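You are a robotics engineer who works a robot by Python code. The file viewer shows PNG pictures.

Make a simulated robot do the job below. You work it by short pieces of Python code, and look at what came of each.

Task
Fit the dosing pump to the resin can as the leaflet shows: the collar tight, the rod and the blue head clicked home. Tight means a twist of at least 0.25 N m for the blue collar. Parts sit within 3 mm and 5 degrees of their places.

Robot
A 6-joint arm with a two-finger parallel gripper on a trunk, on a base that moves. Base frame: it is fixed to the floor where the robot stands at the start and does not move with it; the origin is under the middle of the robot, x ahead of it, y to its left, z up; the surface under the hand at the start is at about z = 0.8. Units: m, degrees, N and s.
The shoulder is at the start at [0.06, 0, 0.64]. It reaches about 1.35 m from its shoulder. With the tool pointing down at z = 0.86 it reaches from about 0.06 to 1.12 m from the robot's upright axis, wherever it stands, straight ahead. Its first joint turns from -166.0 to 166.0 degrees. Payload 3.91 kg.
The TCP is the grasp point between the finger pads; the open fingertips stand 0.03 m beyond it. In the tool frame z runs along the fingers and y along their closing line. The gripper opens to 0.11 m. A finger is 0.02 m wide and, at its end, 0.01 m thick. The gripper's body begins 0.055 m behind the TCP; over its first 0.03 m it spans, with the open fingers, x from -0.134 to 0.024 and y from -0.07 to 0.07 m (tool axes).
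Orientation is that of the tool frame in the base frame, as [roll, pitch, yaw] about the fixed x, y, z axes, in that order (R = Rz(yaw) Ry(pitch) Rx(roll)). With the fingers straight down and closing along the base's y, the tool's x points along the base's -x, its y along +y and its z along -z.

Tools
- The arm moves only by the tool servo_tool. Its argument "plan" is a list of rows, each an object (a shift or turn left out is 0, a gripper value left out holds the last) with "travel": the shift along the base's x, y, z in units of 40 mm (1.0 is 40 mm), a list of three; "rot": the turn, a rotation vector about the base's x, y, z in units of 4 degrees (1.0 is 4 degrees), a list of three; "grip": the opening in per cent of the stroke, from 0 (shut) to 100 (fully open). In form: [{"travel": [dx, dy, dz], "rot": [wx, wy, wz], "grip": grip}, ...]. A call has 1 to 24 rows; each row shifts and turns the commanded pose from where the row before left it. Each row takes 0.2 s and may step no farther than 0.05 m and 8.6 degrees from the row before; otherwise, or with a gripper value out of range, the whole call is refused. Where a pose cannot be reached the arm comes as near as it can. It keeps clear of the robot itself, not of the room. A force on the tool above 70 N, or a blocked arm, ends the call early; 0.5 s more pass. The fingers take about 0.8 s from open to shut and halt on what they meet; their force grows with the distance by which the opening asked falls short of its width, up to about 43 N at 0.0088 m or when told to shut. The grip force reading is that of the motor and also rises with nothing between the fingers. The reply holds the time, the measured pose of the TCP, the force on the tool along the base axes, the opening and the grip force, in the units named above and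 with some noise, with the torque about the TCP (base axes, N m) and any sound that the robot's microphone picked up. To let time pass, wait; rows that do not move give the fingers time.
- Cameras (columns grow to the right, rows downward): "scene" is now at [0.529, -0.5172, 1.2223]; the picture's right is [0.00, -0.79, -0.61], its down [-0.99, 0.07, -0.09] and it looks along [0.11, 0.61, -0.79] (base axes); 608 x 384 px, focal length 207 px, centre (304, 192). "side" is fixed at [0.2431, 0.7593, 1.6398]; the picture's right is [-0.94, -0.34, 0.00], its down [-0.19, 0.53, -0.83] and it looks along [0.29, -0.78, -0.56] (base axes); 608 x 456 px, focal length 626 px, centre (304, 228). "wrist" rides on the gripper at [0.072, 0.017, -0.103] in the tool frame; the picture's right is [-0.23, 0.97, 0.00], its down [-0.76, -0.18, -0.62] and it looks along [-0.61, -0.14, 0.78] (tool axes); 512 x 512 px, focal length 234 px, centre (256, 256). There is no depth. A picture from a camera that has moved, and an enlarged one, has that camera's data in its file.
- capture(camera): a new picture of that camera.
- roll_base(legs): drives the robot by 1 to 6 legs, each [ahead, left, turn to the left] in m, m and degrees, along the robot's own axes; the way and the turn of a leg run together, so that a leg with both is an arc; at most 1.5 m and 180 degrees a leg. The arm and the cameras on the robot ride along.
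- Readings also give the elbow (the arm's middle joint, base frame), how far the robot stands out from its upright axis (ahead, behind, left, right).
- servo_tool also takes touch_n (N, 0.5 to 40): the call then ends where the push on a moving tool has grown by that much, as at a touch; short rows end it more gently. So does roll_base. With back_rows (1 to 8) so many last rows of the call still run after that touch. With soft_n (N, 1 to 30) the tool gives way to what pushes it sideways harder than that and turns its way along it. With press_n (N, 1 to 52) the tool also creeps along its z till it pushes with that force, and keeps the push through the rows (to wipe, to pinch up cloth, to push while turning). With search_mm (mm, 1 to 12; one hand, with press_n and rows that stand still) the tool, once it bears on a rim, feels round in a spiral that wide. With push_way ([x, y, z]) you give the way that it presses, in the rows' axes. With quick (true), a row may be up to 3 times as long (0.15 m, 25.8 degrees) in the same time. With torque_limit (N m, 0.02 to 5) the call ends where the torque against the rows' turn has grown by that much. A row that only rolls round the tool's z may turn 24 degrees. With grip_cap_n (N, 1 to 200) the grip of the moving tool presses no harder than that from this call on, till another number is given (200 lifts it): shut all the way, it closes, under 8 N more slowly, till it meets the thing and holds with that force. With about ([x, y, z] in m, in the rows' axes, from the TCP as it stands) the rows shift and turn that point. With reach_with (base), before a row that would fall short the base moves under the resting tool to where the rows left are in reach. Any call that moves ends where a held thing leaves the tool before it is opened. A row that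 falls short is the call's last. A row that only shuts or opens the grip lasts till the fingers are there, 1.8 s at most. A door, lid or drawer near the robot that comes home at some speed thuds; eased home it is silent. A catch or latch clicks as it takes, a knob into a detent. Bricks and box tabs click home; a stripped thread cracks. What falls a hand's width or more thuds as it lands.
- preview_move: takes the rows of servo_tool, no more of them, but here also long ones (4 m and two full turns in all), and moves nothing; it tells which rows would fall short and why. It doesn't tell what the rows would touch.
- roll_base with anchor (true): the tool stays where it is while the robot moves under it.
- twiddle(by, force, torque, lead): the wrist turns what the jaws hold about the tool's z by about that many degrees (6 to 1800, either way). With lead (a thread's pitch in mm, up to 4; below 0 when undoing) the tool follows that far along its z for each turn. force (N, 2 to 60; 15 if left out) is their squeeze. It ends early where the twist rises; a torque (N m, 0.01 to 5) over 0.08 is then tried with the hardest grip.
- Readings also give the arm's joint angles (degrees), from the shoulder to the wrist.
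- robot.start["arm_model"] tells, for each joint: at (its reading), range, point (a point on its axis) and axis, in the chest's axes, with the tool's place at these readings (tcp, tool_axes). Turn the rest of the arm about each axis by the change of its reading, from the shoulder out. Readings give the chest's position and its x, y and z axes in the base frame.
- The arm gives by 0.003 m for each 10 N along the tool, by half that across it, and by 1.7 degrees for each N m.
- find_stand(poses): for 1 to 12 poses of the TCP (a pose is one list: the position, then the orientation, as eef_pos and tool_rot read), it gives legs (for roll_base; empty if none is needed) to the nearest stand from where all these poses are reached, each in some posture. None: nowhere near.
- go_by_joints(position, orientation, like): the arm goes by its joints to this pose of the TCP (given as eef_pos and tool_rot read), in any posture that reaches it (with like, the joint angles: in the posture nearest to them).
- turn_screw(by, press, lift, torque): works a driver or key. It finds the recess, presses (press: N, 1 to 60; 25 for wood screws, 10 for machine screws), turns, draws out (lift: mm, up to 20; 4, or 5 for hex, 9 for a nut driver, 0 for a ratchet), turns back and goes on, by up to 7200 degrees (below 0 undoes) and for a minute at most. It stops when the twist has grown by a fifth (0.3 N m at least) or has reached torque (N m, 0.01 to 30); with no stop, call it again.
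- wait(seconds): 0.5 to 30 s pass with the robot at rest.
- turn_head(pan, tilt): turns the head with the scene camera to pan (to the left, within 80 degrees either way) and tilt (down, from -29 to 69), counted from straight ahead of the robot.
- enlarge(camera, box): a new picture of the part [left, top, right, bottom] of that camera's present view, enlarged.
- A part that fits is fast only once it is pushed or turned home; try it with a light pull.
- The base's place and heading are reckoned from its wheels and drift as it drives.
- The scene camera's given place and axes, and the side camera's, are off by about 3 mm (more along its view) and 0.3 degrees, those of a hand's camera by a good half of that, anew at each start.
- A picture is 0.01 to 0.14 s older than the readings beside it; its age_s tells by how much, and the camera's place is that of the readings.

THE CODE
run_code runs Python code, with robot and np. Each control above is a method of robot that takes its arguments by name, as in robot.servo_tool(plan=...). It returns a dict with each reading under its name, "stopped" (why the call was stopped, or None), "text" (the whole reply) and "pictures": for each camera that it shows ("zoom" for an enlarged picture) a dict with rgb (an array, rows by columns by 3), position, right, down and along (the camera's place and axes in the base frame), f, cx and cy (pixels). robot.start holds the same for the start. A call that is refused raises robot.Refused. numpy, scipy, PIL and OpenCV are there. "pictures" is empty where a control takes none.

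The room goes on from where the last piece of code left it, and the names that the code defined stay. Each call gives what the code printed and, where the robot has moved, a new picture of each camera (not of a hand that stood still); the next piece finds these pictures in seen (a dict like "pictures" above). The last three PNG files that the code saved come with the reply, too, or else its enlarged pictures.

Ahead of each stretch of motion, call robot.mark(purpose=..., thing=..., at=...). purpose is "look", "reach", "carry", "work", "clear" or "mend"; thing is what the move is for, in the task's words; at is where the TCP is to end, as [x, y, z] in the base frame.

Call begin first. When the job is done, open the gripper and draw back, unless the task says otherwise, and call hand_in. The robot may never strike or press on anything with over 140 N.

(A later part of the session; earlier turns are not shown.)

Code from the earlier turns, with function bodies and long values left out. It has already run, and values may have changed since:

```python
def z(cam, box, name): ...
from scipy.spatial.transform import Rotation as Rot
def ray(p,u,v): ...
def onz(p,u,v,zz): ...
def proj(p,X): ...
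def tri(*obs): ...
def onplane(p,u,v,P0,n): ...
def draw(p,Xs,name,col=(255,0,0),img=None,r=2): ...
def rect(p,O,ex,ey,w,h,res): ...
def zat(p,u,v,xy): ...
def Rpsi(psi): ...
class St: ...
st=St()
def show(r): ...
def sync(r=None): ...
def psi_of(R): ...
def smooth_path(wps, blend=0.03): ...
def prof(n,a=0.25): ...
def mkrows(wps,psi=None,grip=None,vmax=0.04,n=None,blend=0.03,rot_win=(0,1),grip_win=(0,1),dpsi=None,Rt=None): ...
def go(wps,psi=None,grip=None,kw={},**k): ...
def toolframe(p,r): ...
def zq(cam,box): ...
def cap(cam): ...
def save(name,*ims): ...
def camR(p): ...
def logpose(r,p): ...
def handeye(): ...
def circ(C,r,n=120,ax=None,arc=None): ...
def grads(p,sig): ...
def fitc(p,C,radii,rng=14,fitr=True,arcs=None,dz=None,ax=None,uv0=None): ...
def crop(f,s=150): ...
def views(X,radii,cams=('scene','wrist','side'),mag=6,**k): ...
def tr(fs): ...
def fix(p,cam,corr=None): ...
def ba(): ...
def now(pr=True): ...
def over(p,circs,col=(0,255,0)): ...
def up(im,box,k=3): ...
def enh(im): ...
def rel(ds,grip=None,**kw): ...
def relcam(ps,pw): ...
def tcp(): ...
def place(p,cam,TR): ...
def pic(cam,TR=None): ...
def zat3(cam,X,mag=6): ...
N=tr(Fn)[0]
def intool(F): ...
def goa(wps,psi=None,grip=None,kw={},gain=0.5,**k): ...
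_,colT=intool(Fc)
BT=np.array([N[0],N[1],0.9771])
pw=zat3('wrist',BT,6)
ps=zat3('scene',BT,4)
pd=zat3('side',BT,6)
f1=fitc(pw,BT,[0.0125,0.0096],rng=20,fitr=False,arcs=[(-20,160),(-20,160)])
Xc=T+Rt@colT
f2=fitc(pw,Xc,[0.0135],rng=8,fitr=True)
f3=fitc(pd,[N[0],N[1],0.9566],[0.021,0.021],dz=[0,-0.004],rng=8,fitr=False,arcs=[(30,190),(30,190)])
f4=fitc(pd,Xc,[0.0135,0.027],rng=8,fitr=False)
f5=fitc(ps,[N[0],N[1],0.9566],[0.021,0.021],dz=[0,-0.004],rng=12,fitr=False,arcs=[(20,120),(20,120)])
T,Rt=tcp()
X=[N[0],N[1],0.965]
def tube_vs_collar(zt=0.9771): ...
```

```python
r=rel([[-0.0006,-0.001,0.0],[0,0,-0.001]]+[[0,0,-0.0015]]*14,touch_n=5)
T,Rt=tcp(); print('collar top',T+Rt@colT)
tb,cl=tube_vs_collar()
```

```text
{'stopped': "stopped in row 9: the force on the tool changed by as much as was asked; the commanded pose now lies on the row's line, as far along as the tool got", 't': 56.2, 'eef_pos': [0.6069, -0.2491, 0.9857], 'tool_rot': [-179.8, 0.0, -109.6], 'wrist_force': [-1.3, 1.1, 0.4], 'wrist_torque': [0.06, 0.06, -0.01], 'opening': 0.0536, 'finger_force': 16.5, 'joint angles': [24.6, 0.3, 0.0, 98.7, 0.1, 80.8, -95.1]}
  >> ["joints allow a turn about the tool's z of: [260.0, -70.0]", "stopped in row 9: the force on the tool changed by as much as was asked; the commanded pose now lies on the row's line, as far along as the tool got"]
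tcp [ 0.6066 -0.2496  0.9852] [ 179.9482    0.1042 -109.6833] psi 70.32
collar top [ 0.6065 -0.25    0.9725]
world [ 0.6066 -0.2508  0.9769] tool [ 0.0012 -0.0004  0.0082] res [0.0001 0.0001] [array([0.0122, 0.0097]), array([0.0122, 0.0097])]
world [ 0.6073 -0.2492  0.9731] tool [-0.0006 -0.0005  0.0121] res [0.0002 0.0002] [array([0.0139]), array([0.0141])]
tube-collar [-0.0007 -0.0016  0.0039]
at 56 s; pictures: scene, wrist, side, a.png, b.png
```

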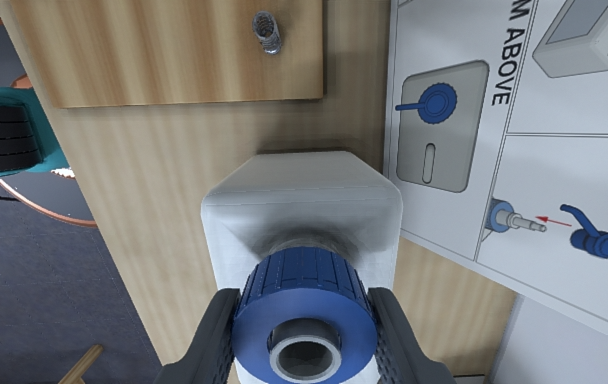

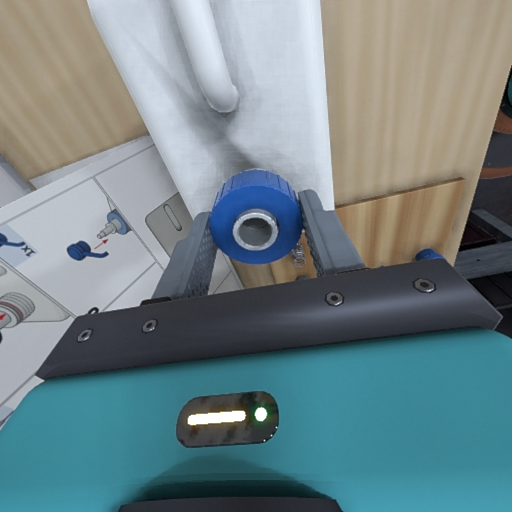

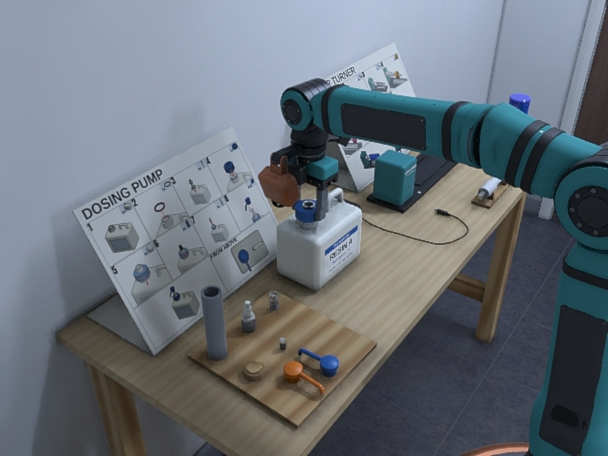

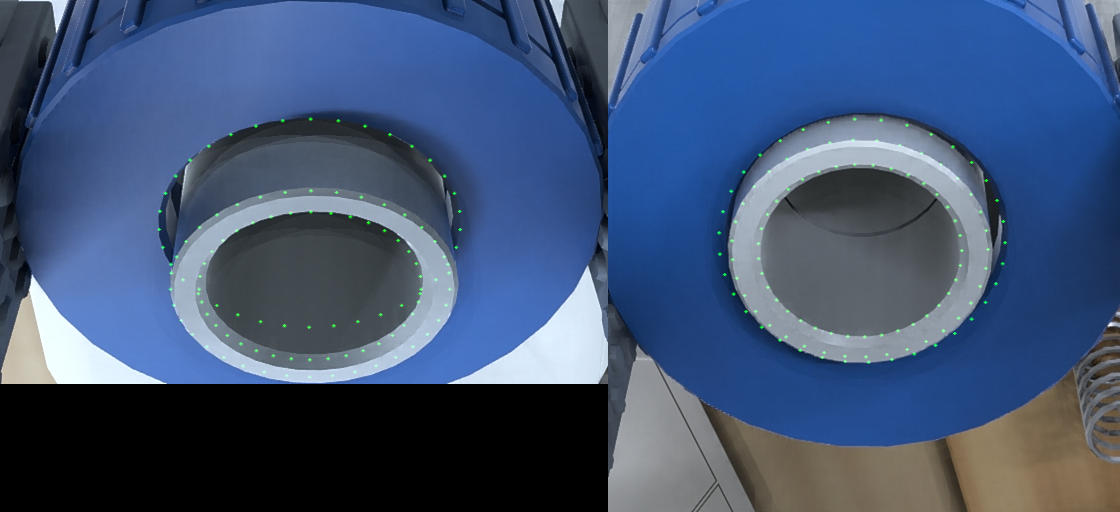

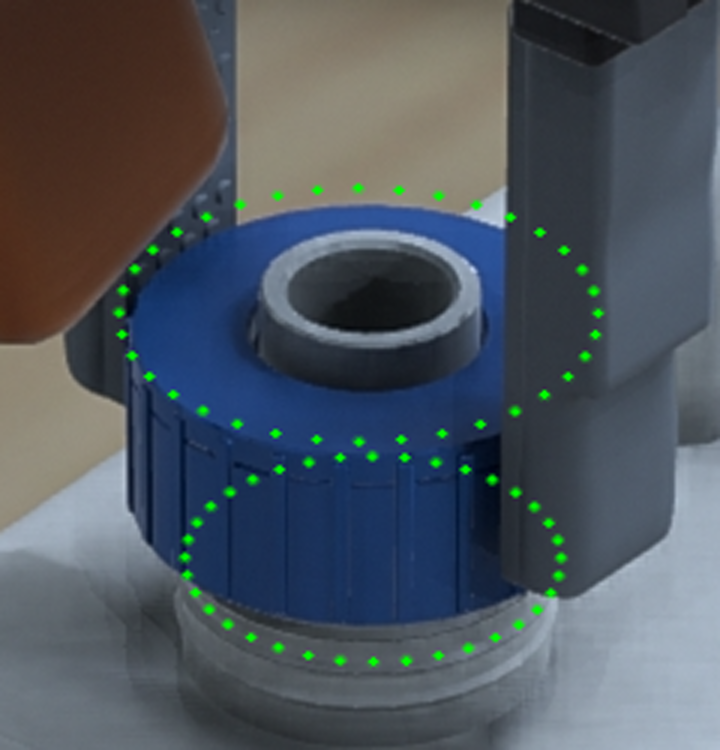

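```python
robot.mark(purpose='work',thing='blue collar',at=[0.606,-0.2495,0.974])
def turn(degs,**kw):
    rows=[{'rot':[0,0,-d/4]} for d in degs]
    r=robot.servo_tool(plan=rows,**kw); st.r=r; show(r); now(); return r
r=turn([6,10,14]+[16]*12+[12,6],press_n=5,torque_limit=0.15)
T,Rt=tcp(); X=[N[0],N[1],0.965]
save('a.png',zat3('side',X,6)); save('b.png',zat3('scene',X,2),zat3('wrist',X,4))
```

```text
{'stopped': None, 't': 60.3, 'eef_pos': [0.6058, -0.2496, 0.9822], 'tool_rot': [-179.9, 0.1, 10.1], 'wrist_force': [1.6, -0.1, 3.0], 'wrist_torque': [0.0, 0.0, 0.05], 'opening': 0.0536, 'finger_force': 17.3, 'joint angles': [24.6, 0.3, 0.0, 99.0, 0.0, 80.7, 145.2]}
  >> ["joints allow a turn about the tool's z of: [20.0, -310.0]"]
tcp [ 0.607  -0.2482  0.9824] [179.9271   0.1116  10.1774] psi -169.82
at 60 s; pictures: scene, wrist, side, a.png, b.png
```

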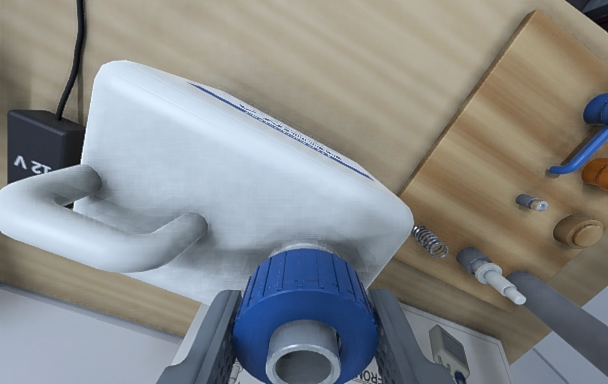

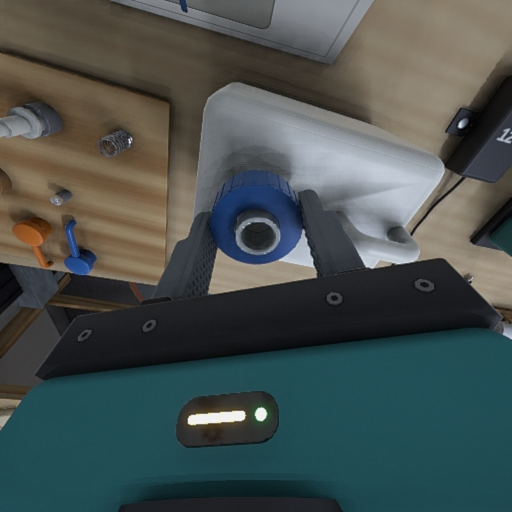

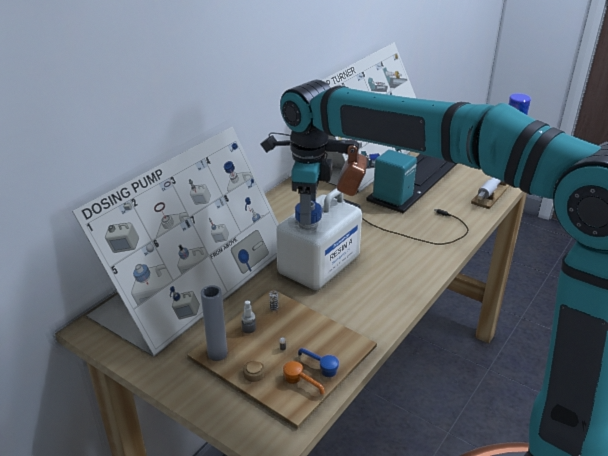

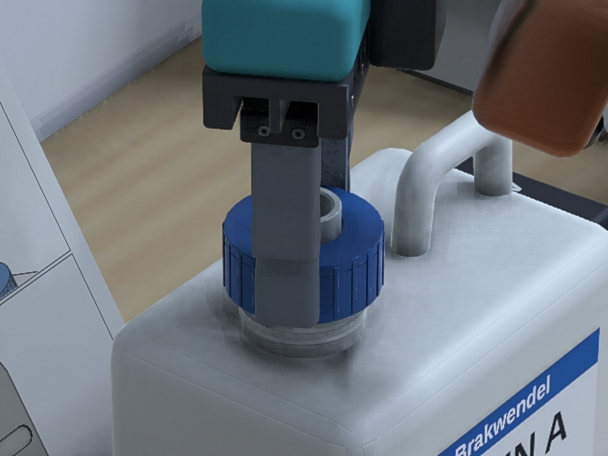

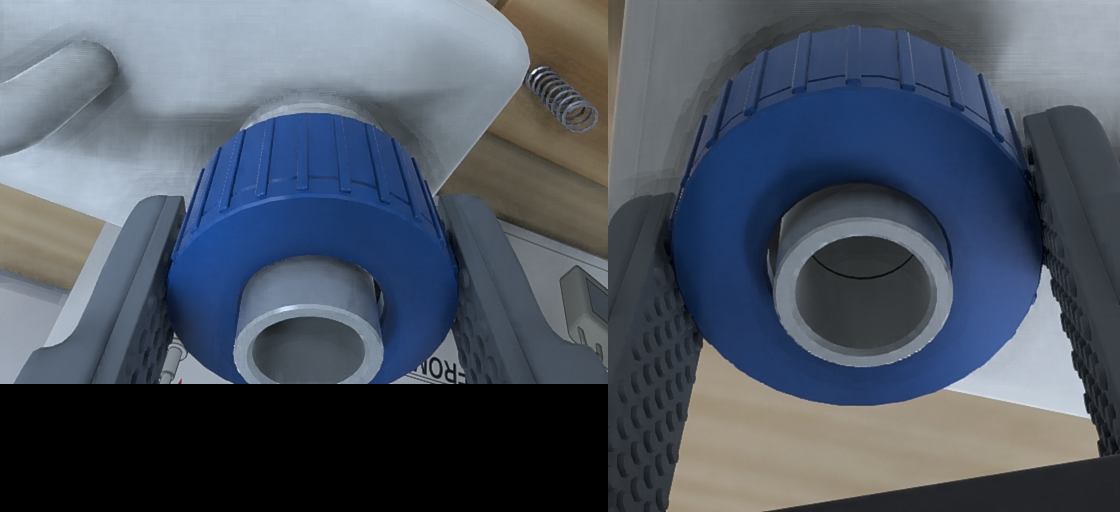

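```python
def ramp(total,vmax,up=(0.35,0.7)):
    up=list(up); n=int(np.ceil(total/vmax-2*sum(up))); n=max(n,0)
    w=np.array(up+[1]*n+up[::-1]); return list(w/w.sum()*total)
def rewind(deg,cap_n=17,shift=(0,0,0)):
    ds=ramp(deg,23.5)
    rows=[{'grip':58}]+[{'rot':[0,0,d/4]} for d in ds]
    if np.linalg.norm(shift)>0: rows.append({'travel':list(np.array(shift)/0.04)})
    rows.append({'grip':0})
    r=robot.servo_tool(plan=rows,grip_cap_n=cap_n); st.r=r; show(r); now(); return r
r=rewind(300)
r=turn(ramp(300,20),press_n=5,torque_limit=0.15)
T,Rt=tcp(); X=[N[0],N[1],0.965]
save('a.png',zat3('side',X,6))
```

```text
{'stopped': None, 't': 65.2, 'eef_pos': [0.6057, -0.249, 0.9804], 'tool_rot': [-179.6, 0.1, -49.9], 'wrist_force': [-0.3, 0.4, 0.5], 'wrist_torque': [-0.04, -0.03, 0.06], 'opening': 0.0536, 'finger_force': 16.2, 'joint angles': [24.7, 0.3, 0.0, 99.2, 0.5, 80.3, -154.8]}
  >> ["joints allow a turn about the tool's z of: [320.0, -10.0]"]
tcp [ 0.6069 -0.2487  0.9802] [-179.7037    0.1749  -50.0398] psi 129.96
{'stopped': None, 't': 69.8, 'eef_pos': [0.605, -0.2495, 0.9762], 'tool_rot': [-179.6, 0.2, 10.2], 'wrist_force': [-1.0, -0.2, 2.9], 'wrist_torque': [0.01, 0.0, 0.06], 'opening': 0.0536, 'finger_force': 15.6, 'joint angles': [24.6, 0.5, 0.0, 99.4, 0.3, 80.3, 145.1]}
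  >> ["joints allow a turn about the tool's z of: [20.0, -310.0]"]
tcp [ 0.6063 -0.2482  0.9761] [-179.6891    0.1661   10.1444] psi -169.86
at 70 s; pictures: scene, wrist, side, a.png
```

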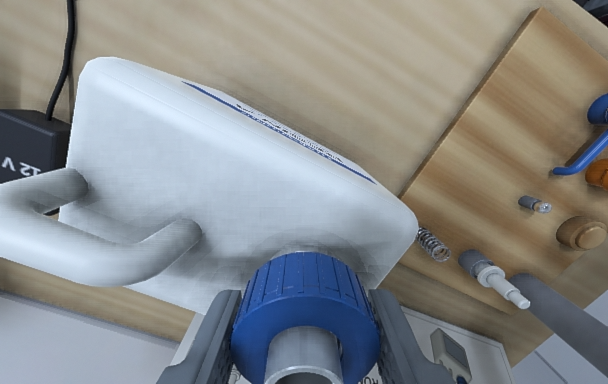

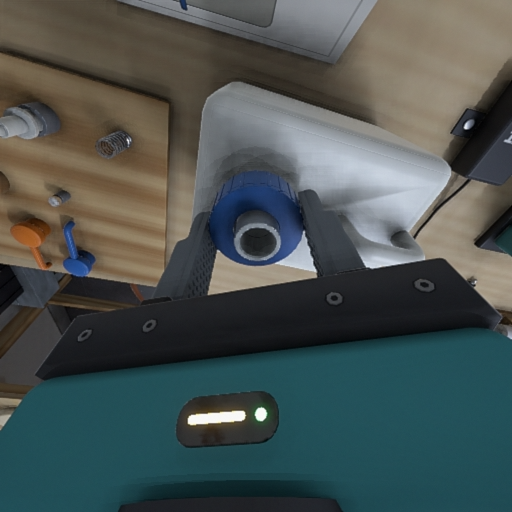

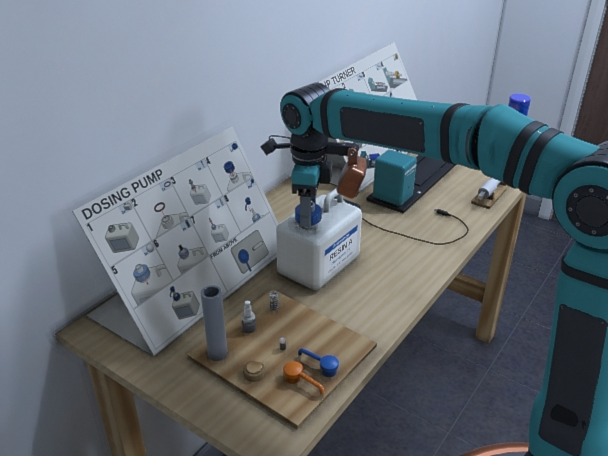

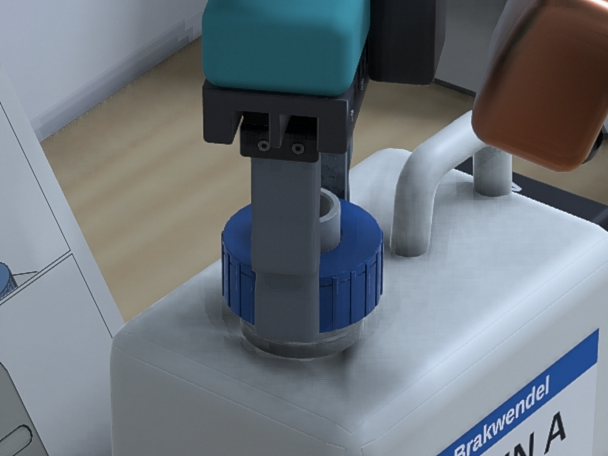

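```python
def collar_h():
    T,Rt=tcp(); Xc=T+Rt@[0,0,0.0108]; BT=np.array([Xc[0],Xc[1],0.9771])
    Fh=[fitc(zat3('scene',Xc,2.2),Xc,[0.0266],rng=12,fitr=False,arcs=[(psi_of(Rot.from_matrix(Rt))-80,psi_of(Rot.from_matrix(Rt))+80)]),fitc(zat3('wrist',Xc,4),Xc,[0.0266],rng=12,fitr=False)]
    b,_=intool(Fh)
    pd=zat3('side',BT,6); fc=fitc(pd,b,[0.0266],rng=6,fitr=False); 
    print('side collar z',zat(pd,*fc['uv'],N[:2]))
    save('a.png',*[f['im'] for f in Fh],fc['im'])
collar_h()
```

```text
world [ 0.6063 -0.2479  0.9661] tool [ 0.0001 -0.0002  0.0101] res [0.0005 0.0005] [array([0.0266]), array([0.0266])]
side collar z [ 0.6064 -0.2488  0.9641]
at 70 s; pictures: a.png
```

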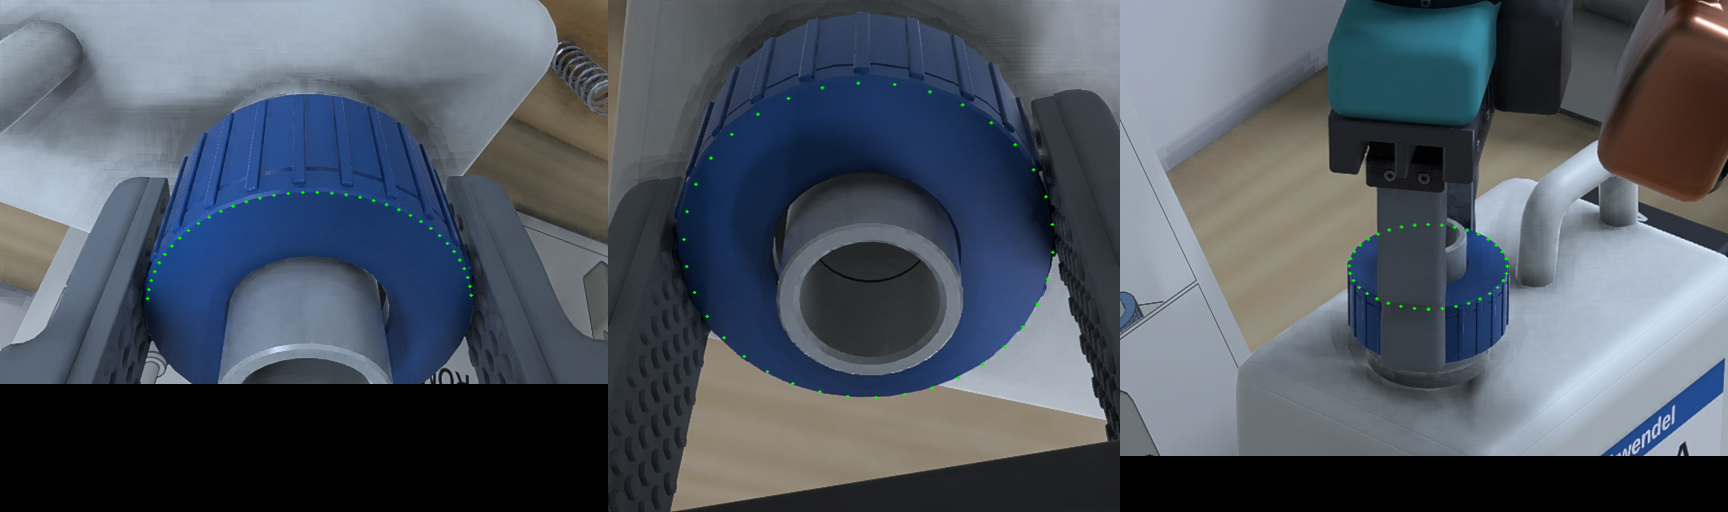

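```python
r=rewind(305,cap_n=12,shift=(-0.0003,-0.0004,0.0015))
r=turn([8,14]+[20]*7+[16,14,12]+[10]*3+[8]*8+[5],press_n=5,torque_limit=0.15)
T,Rt=tcp(); X=[N[0],N[1],0.965]
collar_h()
```

```text
{'stopped': None, 't': 75.5, 'eef_pos': [0.6052, -0.2497, 0.976], 'tool_rot': [-179.7, 0.3, -44.9], 'wrist_force': [-0.2, 0.2, -2.7], 'wrist_torque': [-0.04, -0.01, 0.04], 'opening': 0.0535, 'finger_force': 9.3, 'joint angles': [24.7, 0.3, 0.0, 99.6, 0.3, 80.0, -159.9]}
  >> ["joints allow a turn about the tool's z of: [330.0, -10.0]"]
tcp [ 0.6069 -0.249   0.976 ] [-179.8381    0.2058  -44.8964] psi 135.1
{'stopped': None, 't': 81.2, 'eef_pos': [0.6065, -0.2491, 0.9725], 'tool_rot': [-179.6, -0.2, 12.0], 'wrist_force': [1.8, -0.1, 2.9], 'wrist_torque': [-0.04, -0.03, 0.03], 'opening': 0.0535, 'finger_force': 9.4, 'joint angles': [24.7, 0.5, 0.0, 99.9, 0.4, 79.7, 143.3]}
  >> ["joints allow a turn about the tool's z of: [30.0, -310.0]"]
tcp [ 0.6067 -0.2486  0.9723] [-179.731    -0.0484   11.9205] psi -168.08
world [ 0.6062 -0.2485  0.9624] tool [-0.0005 -0.0001  0.0099] res [0.0006 0.0006] [array([0.0266]), array([0.0266])]
side collar z [ 0.6062 -0.2489  0.9605]
at 81 s; pictures: scene, wrist, side, a.png
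```

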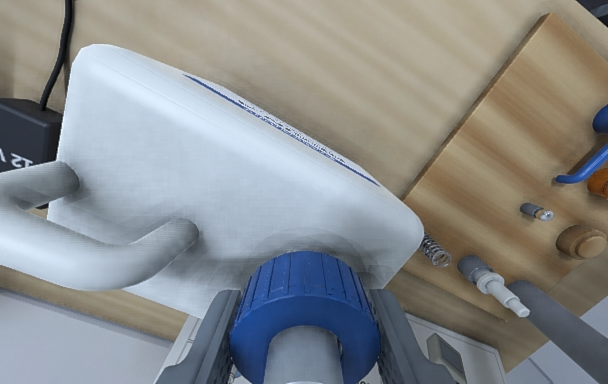

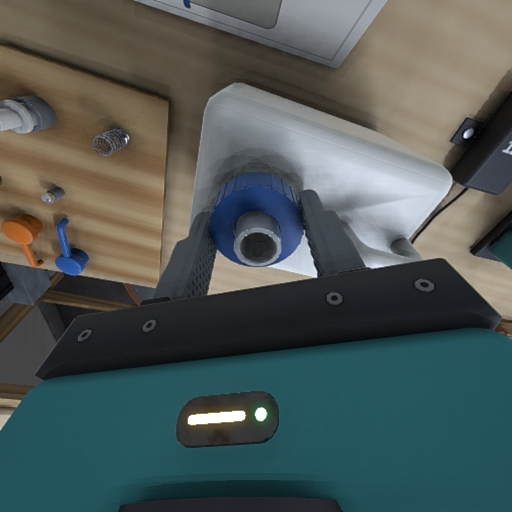

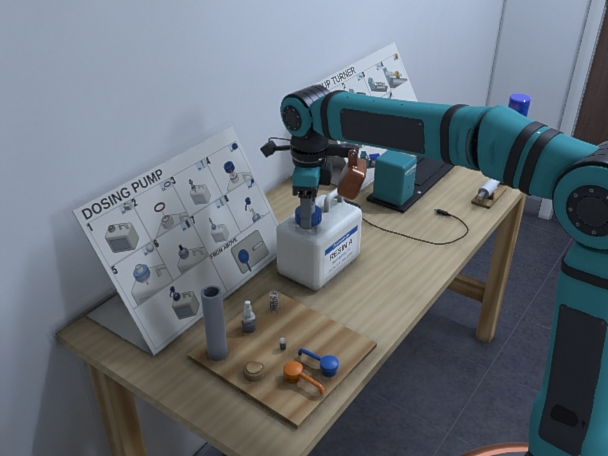

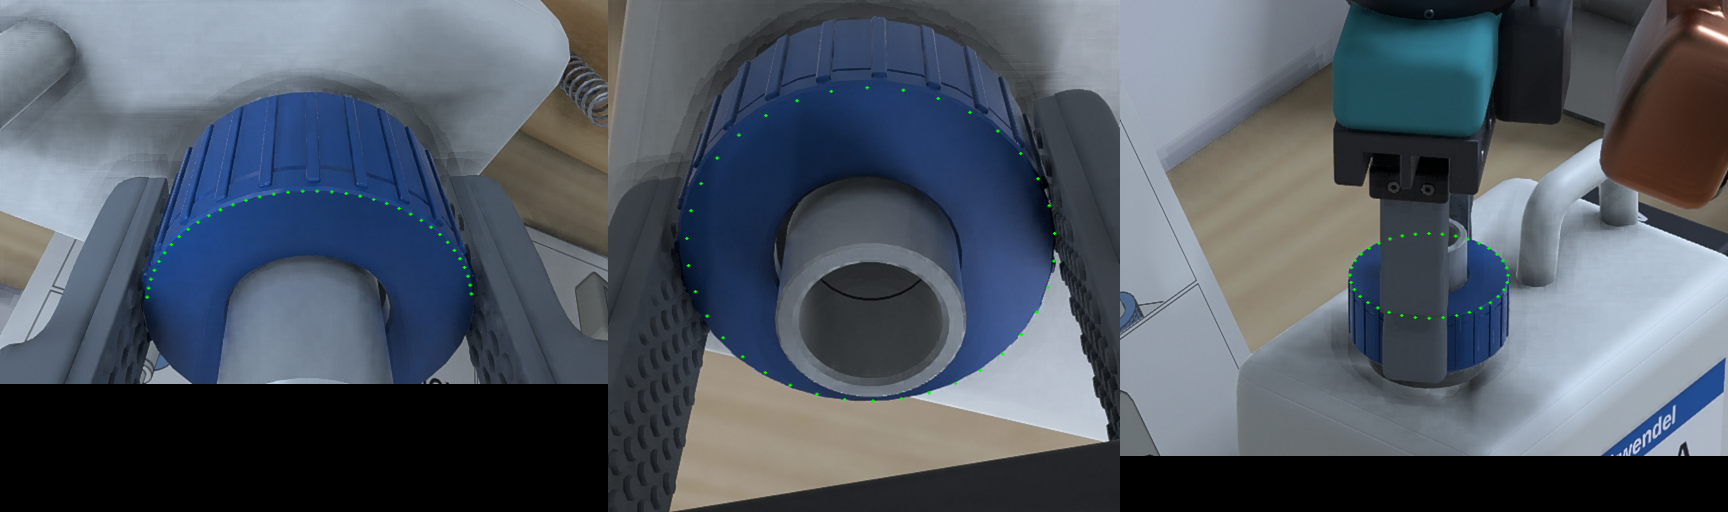

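```python
r=rewind(270,cap_n=13,shift=(0,0,0.0008))
r=turn([4]*24,press_n=6,torque_limit=0.3)
collar_h()
```

```text
{'stopped': None, 't': 86.5, 'eef_pos': [0.6058, -0.2487, 0.9722], 'tool_rot': [-179.8, 0.0, -77.9], 'wrist_force': [2.6, -0.2, 2.6], 'wrist_torque': [0.07, 0.09, -0.01], 'opening': 0.0536, 'finger_force': 11.6, 'joint angles': [24.6, 0.3, 0.0, 100.1, 0.1, 79.2, -126.7]}
  >> ["joints allow a turn about the tool's z of: [300.0, -40.0]"]
tcp [ 0.6071 -0.2489  0.9714] [-179.9015   -0.055   -77.9741] psi 102.03
{'stopped': 'stopped in row 17: the torque grew by the amount asked; the commanded pose is now the measured one', 't': 90.5, 'eef_pos': [0.6061, -0.2486, 0.9705], 'tool_rot': [-179.7, -0.1, -140.3], 'wrist_force': [-1.8, 1.4, 1.1], 'wrist_torque': [-0.06, -0.04, -0.18], 'opening': 0.0536, 'finger_force': 12.5, 'joint angles': [24.5, 0.4, 0.0, 100.1, -0.1, 79.2, -64.1]}
  >> ["joints allow a turn about the tool's z of: [230.0, -100.0]", 'stopped in row 17: the torque grew by the amount asked; the commanded pose is now the measured one']
tcp [ 0.6064 -0.2495  0.9708] [-179.9033   -0.0417 -140.4126] psi 39.59
world [ 0.6064 -0.2492  0.961 ] tool [-0.0002  0.0002  0.0098] res [0.0005 0.0005] [array([0.0266]), array([0.0266])]
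side collar z [ 0.6063 -0.2488  0.96  ]
at 90 s; pictures: scene, wrist, side, a.png
```

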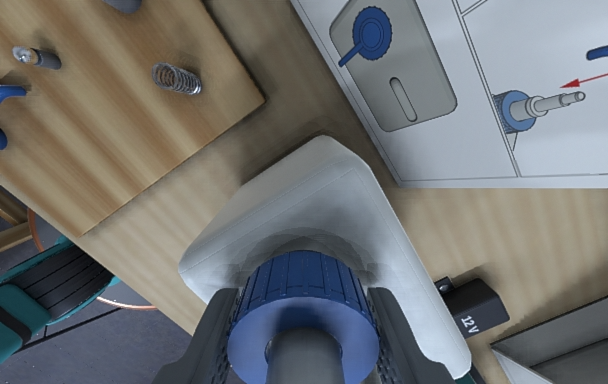

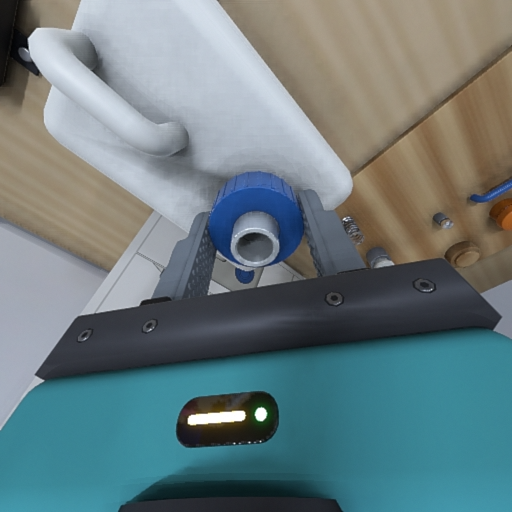

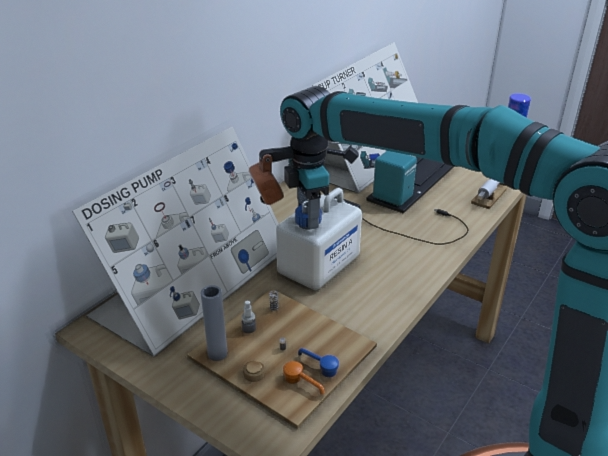

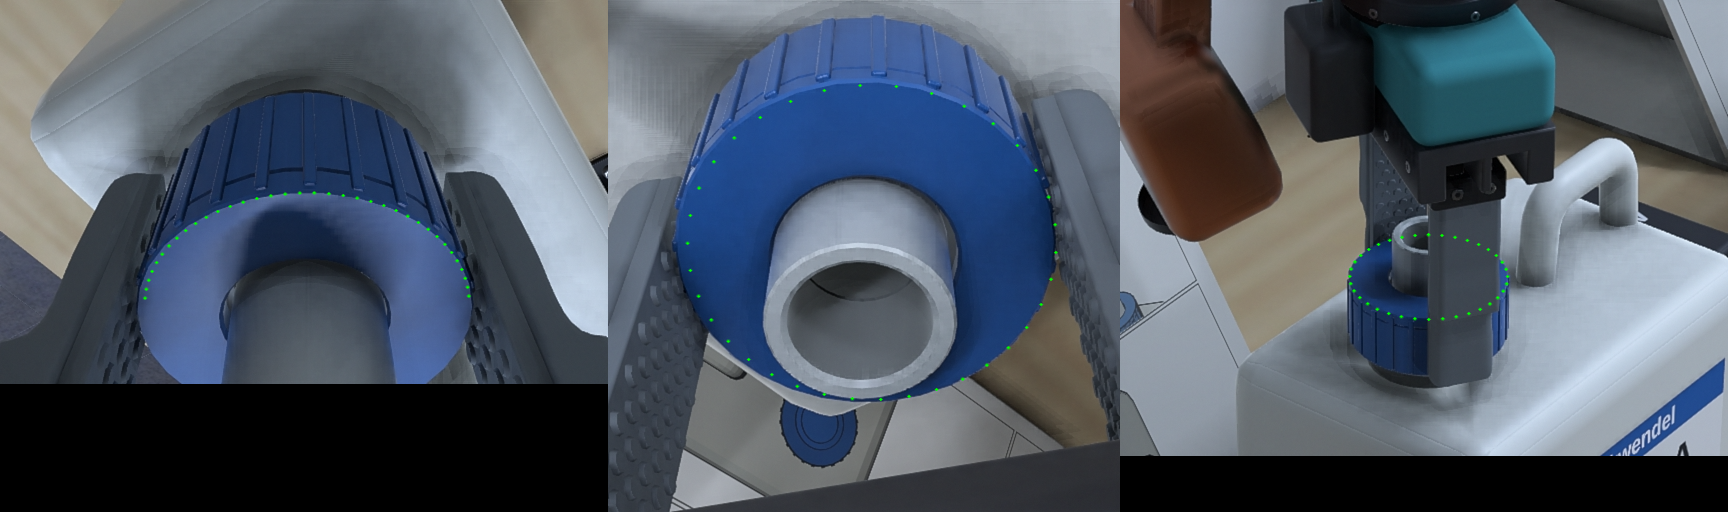

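```python
r=turn([1,1,1,1,0,0],press_n=6,torque_limit=0.75)
X=[N[0],N[1],0.965]
save('a.png',zat3('side',X,6),zat3('wrist',X,4))
```

```text
{'stopped': None, 't': 92.7, 'eef_pos': [0.606, -0.2486, 0.9705], 'tool_rot': [-179.7, -0.1, -143.5], 'wrist_force': [1.5, 0.6, 5.9], 'wrist_torque': [0.06, 0.06, 0.23], 'opening': 0.0536, 'finger_force': 12.1, 'joint angles': [24.5, 0.4, 0.0, 100.1, -0.1, 79.2, -61.0]}
  >> ['mean force: [1.31, 1.55, 6.01]', "joints allow a turn about the tool's z of: [230.0, -110.0]"]
tcp [ 0.606  -0.2491  0.9703] [-179.8798   -0.055  -143.5792] psi 36.42
at 93 s; pictures: scene, wrist, side, a.png
```

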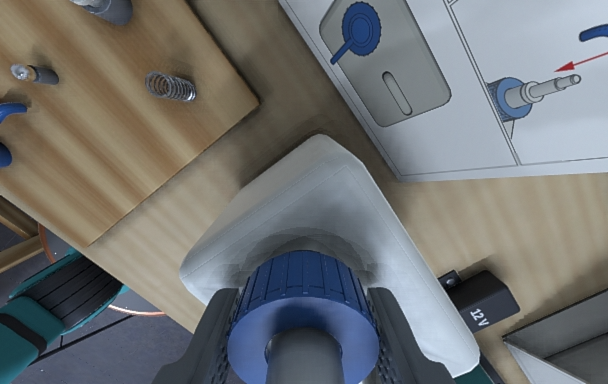

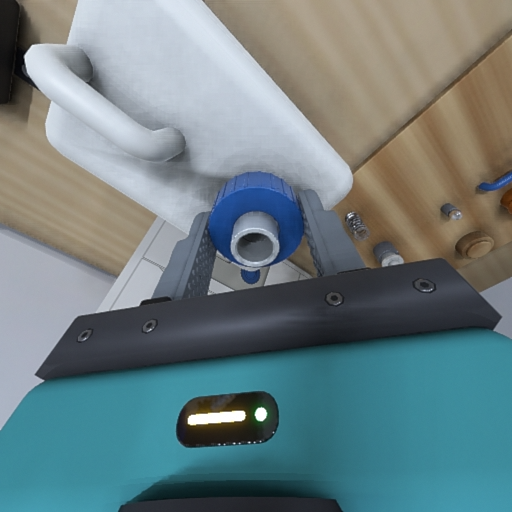

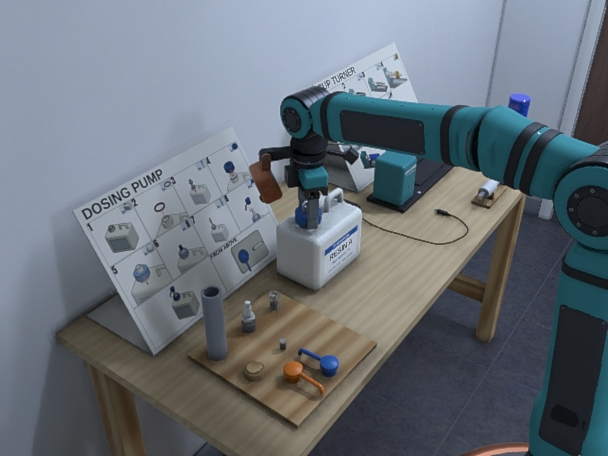

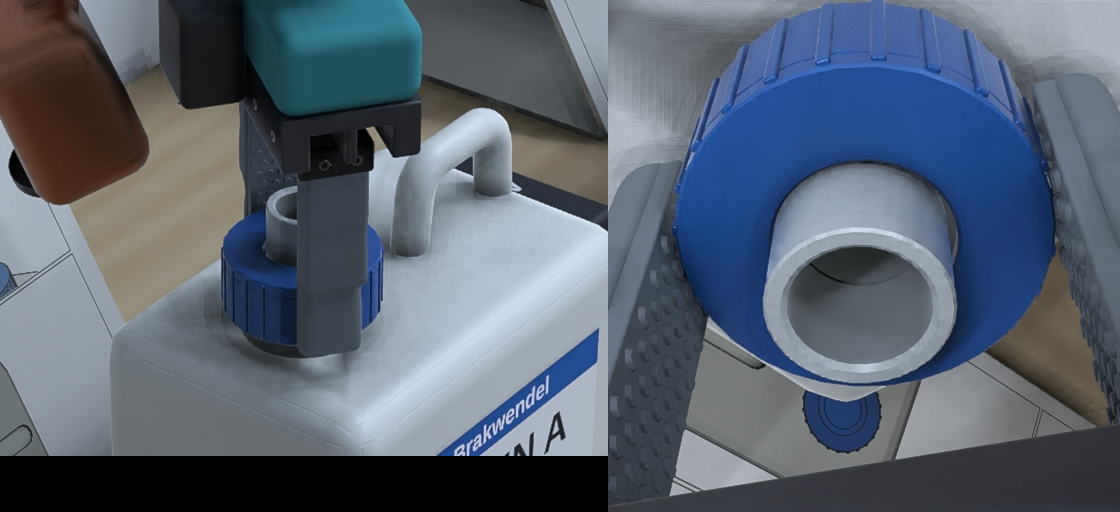

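```python
r=turn([1.5]*20,press_n=6,torque_limit=0.2)
save('a.png',zat3('side',X,6),zat3('wrist',X,4))
```

```text
{'stopped': 'stopped in row 3: the torque grew by the amount asked; the commanded pose is now the measured one', 't': 93.6, 'eef_pos': [0.606, -0.2487, 0.9704], 'tool_rot': [-179.9, -0.1, -144.8], 'wrist_force': [-1.6, -0.4, 2.4], 'wrist_torque': [-0.01, 0.0, -0.22], 'opening': 0.0537, 'finger_force': 12.5, 'joint angles': [24.5, 0.4, 0.0, 100.1, -0.2, 79.2, -59.8]}
  >> ["joints allow a turn about the tool's z of: [230.0, -110.0]", 'stopped in row 3: the torque grew by the amount asked; the commanded pose is now the measured one']
tcp [ 0.6061 -0.2495  0.9702] [-179.9621   -0.1037 -144.7191] psi 35.28
at 94 s; pictures: scene, wrist, side, a.png
```

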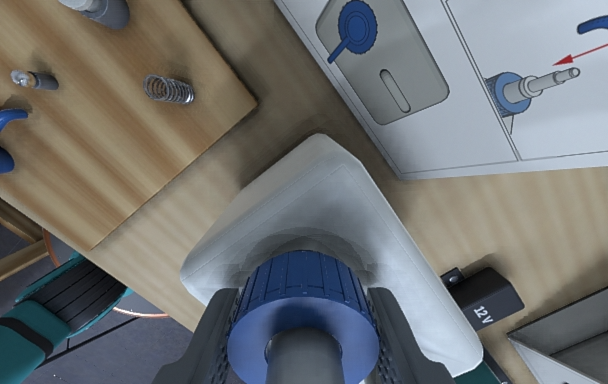

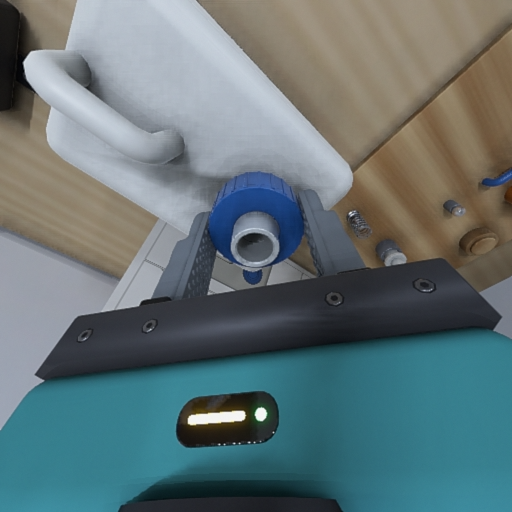

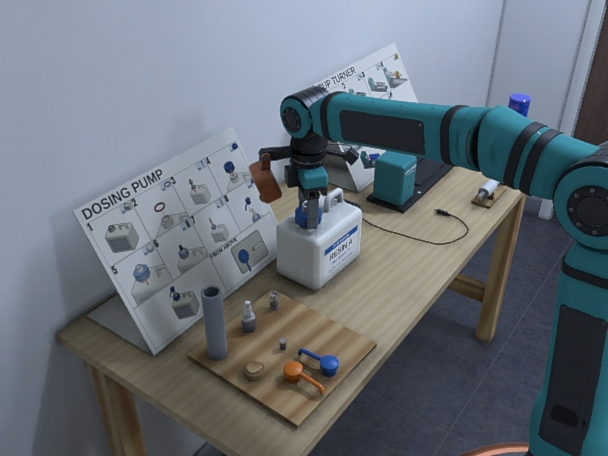

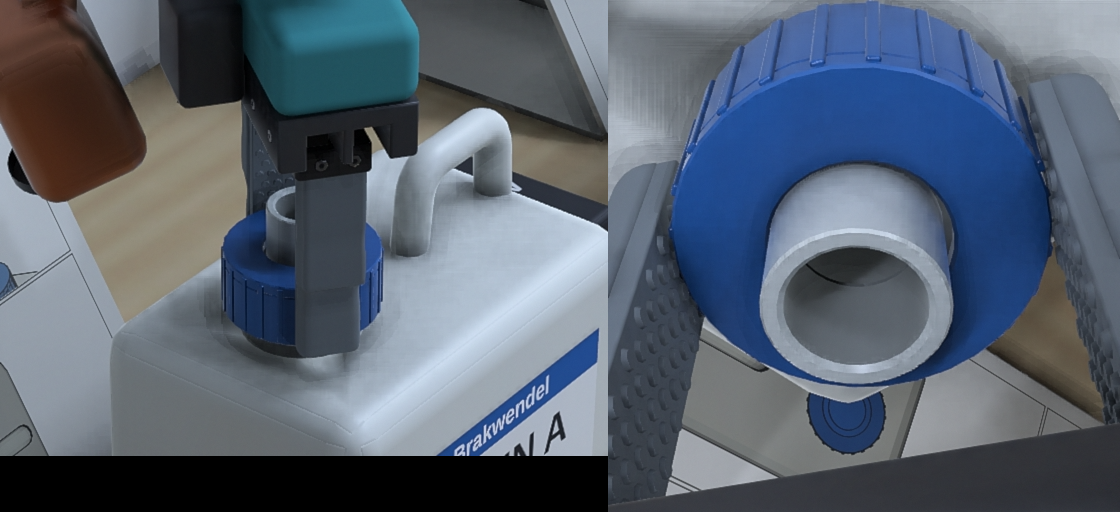

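```python
w0=zq('wrist',[192,150,320,278])
r=turn([1.5,1.5,1.5,1.5,1.5,1.5],torque_limit=0.85)
w1_=zq('wrist',[192,150,320,278])
save('a.png',w0,w1_); save('b.png',zat3('side',X,6))
```

```text
{'stopped': None, 't': 95.7, 'eef_pos': [0.6059, -0.2489, 0.9704], 'tool_rot': [-179.8, 0.0, -152.6], 'wrist_force': [-3.0, 0.0, 1.7], 'wrist_torque': [-0.04, 0.04, 0.38], 'opening': 0.0535, 'finger_force': 12.1, 'joint angles': [24.5, 0.4, 0.0, 100.1, 0.0, 79.2, -51.9]}
  >> ["joints allow a turn about the tool's z of: [220.0, -120.0]"]
tcp [ 0.6065 -0.2496  0.9703] [-179.9386    0.0727 -152.6767] psi 27.32
at 96 s; pictures: scene, wrist, side, a.png, b.png
```

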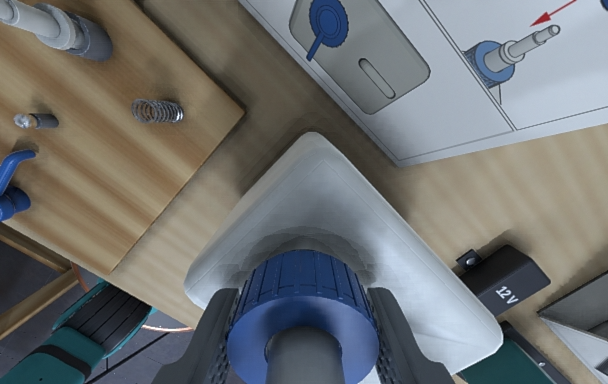

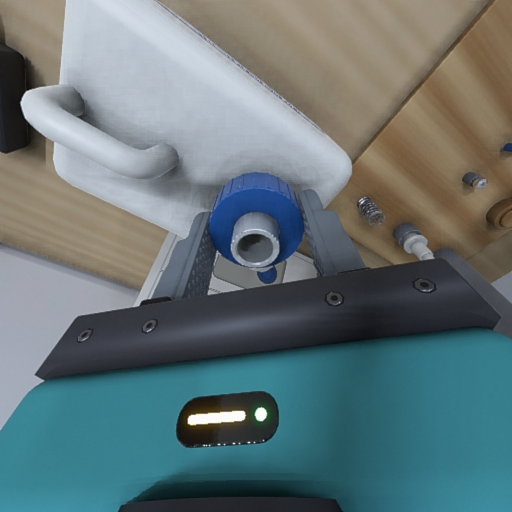

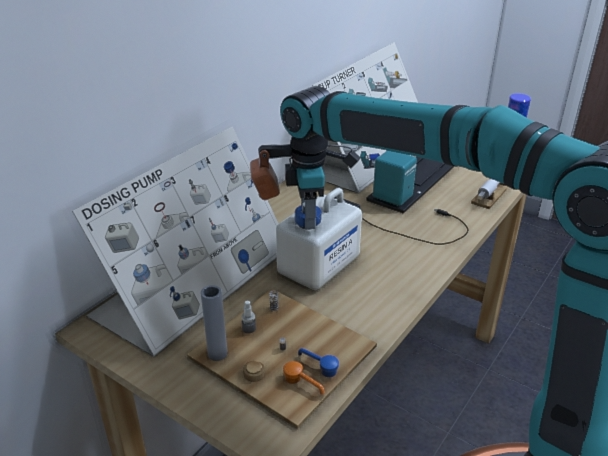

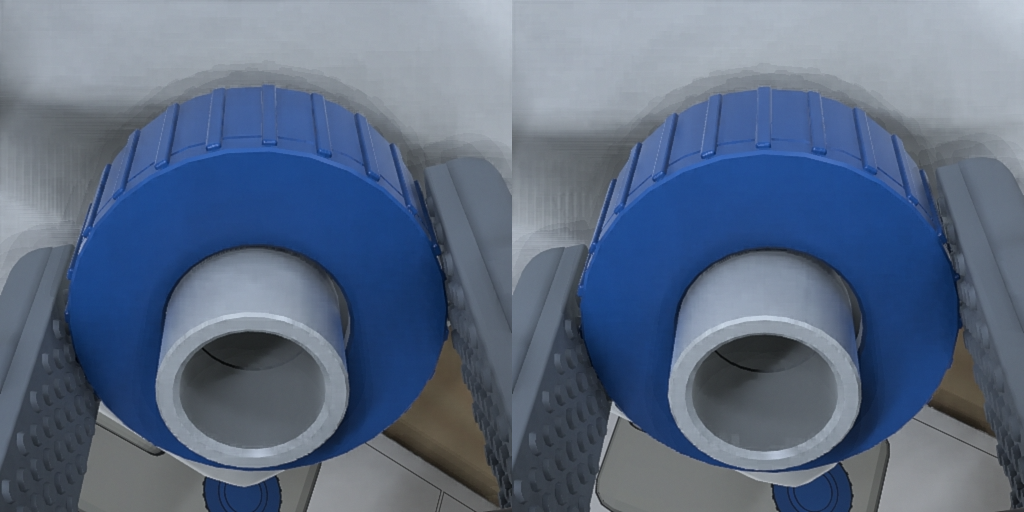

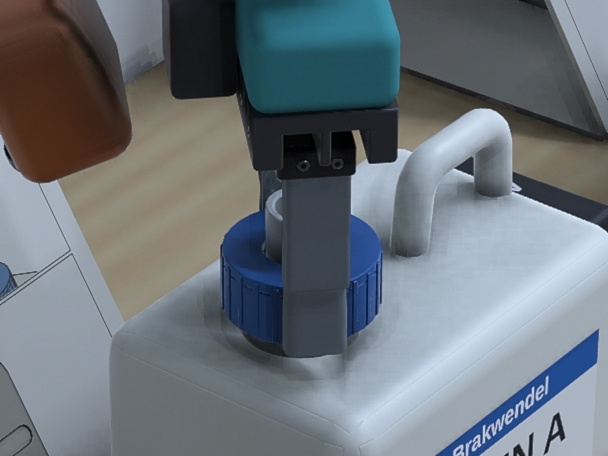

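```python
robot.mark(purpose='clear',thing='blue collar',at=[N[0],N[1],1.04])
r=robot.servo_tool(plan=[{'grip':60}]); st.r=r; st.g=60
BALL=np.array([0.570,-0.0109,0.828])
robot.mark(purpose='reach',thing='steel ball',at=[BALL[0],BALL[1],0.8545])
T,_=tcp()
r=goa([[T[0],T[1],1.04],[BALL[0],BALL[1],1.02],[BALL[0],BALL[1],0.878]],68,26,vmax=0.034,blend=0.05,rot_win=(0.12,0.55),grip_win=(0.2,0.7))
def ballfit(X,mags=(5,6),rng=16):
    F=[]
    for c,m in zip(('scene','wrist'),mags):
        p=zat3(c,X,m); ax=np.array(p['position'])-X
        F.append(fitc(p,X,[0.0059],rng=rng,ax=ax))
    save('a.png',*[f['im'] for f in F]); return intool(F)
ballfit(BALL)
```

```text
16 rows; cmd [ 0.57   -0.0109  0.878 ]
{'stopped': None, 't': 101.4, 'eef_pos': [0.5695, -0.0116, 0.8788], 'tool_rot': [-179.7, -0.2, -112.1], 'wrist_force': [0.1, -0.4, -0.4], 'wrist_torque': [0.0, 0.0, -0.06], 'opening': 0.0307, 'finger_force': 0.1, 'joint angles': [1.1, -6.5, 0.0, 117.1, -0.3, 69.2, -68.9]}
  >> ["joints allow a turn about the tool's z of: [240.0, -100.0]"]
tcp [ 0.5703 -0.0111  0.8777] [ 179.9938   -0.2058 -112.2082] psi 67.79
world [ 0.5695 -0.0116  0.8279] tool [0.0006 0.0006 0.0498] res [0.0001 0.0001] [array([0.006]), array([0.006])]
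at 101 s; pictures: scene, wrist, side, a.png
```

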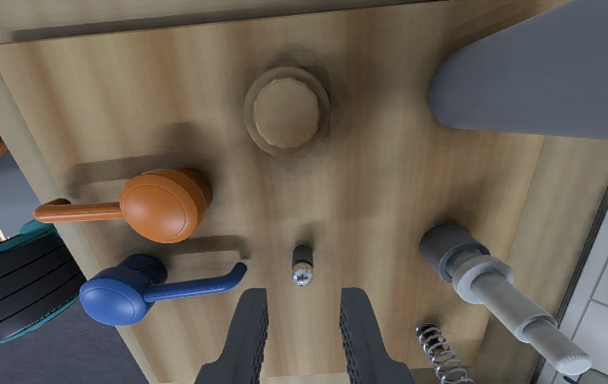

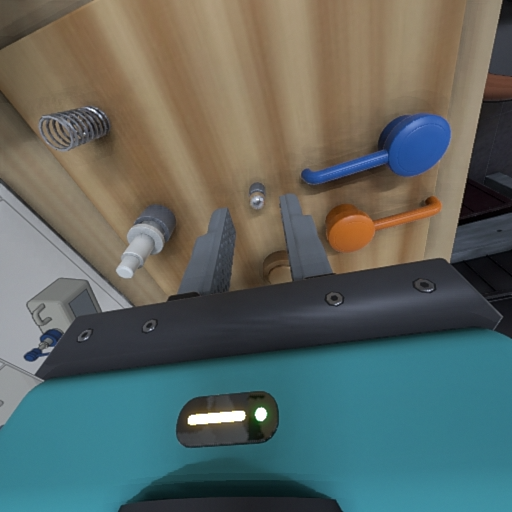

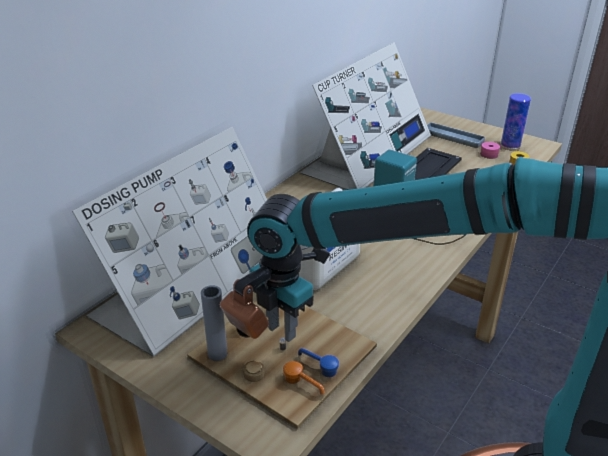

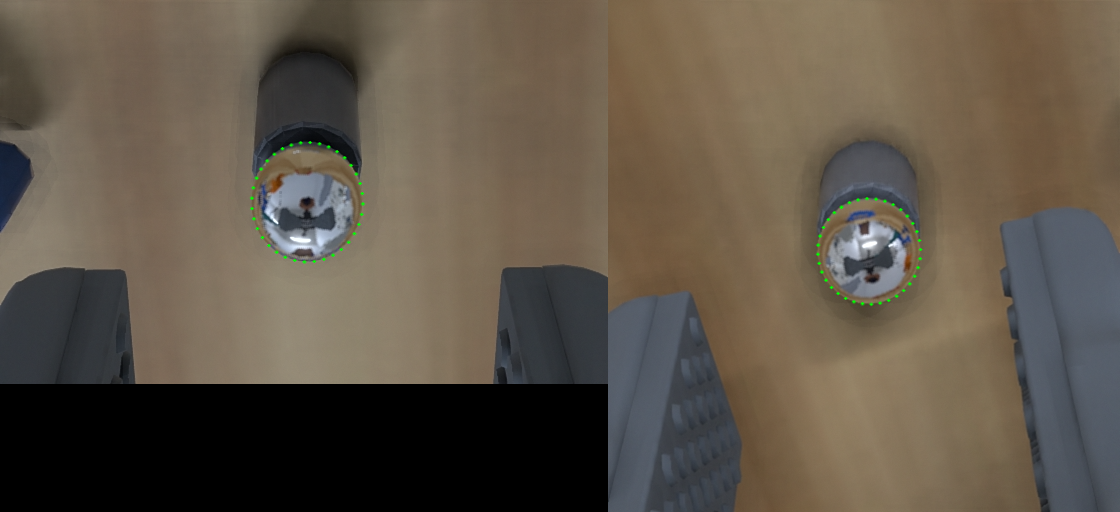

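```python
BALL=np.array([0.5695,-0.0116,0.8279])
kh=[zat3('scene',[0.495,0.003,0.826],3),zat3('wrist',[0.495,0.003,0.826],3)]
kr=[zat3('scene',[0.65,-0.038,0.85],2.4),zat3('wrist',[0.65,-0.038,0.85],5)]
save('b.png',*kh); save('c.png',*kr)
r=goa([[BALL[0]+0.0002,BALL[1],0.8543]],68,21,vmax=0.007)
ballfit(BALL,rng=20)
```

```text
5 rows; cmd [ 0.5697 -0.0116  0.8543]
{'stopped': None, 't': 103.1, 'eef_pos': [0.5691, -0.0109, 0.8559], 'tool_rot': [-179.8, -0.2, -112.1], 'wrist_force': [-0.9, -0.9, 0.3], 'wrist_torque': [0.01, -0.01, 0.02], 'opening': 0.0247, 'finger_force': 0.1, 'joint angles': [1.2, -5.9, 0.0, 119.0, -0.2, 66.8, -69.0]}
  >> ["joints allow a turn about the tool's z of: [240.0, -100.0]"]
tcp [ 0.5697 -0.0116  0.8553] [ 179.9754   -0.1834 -112.2289] psi 67.77
world [ 0.5701 -0.0118  0.8277] tool [-0.0001 -0.0005  0.0276] res [0.0001 0.0001] [array([0.0059]), array([0.006])]
at 103 s; pictures: scene, wrist, side, b.png, c.png, a.png
```

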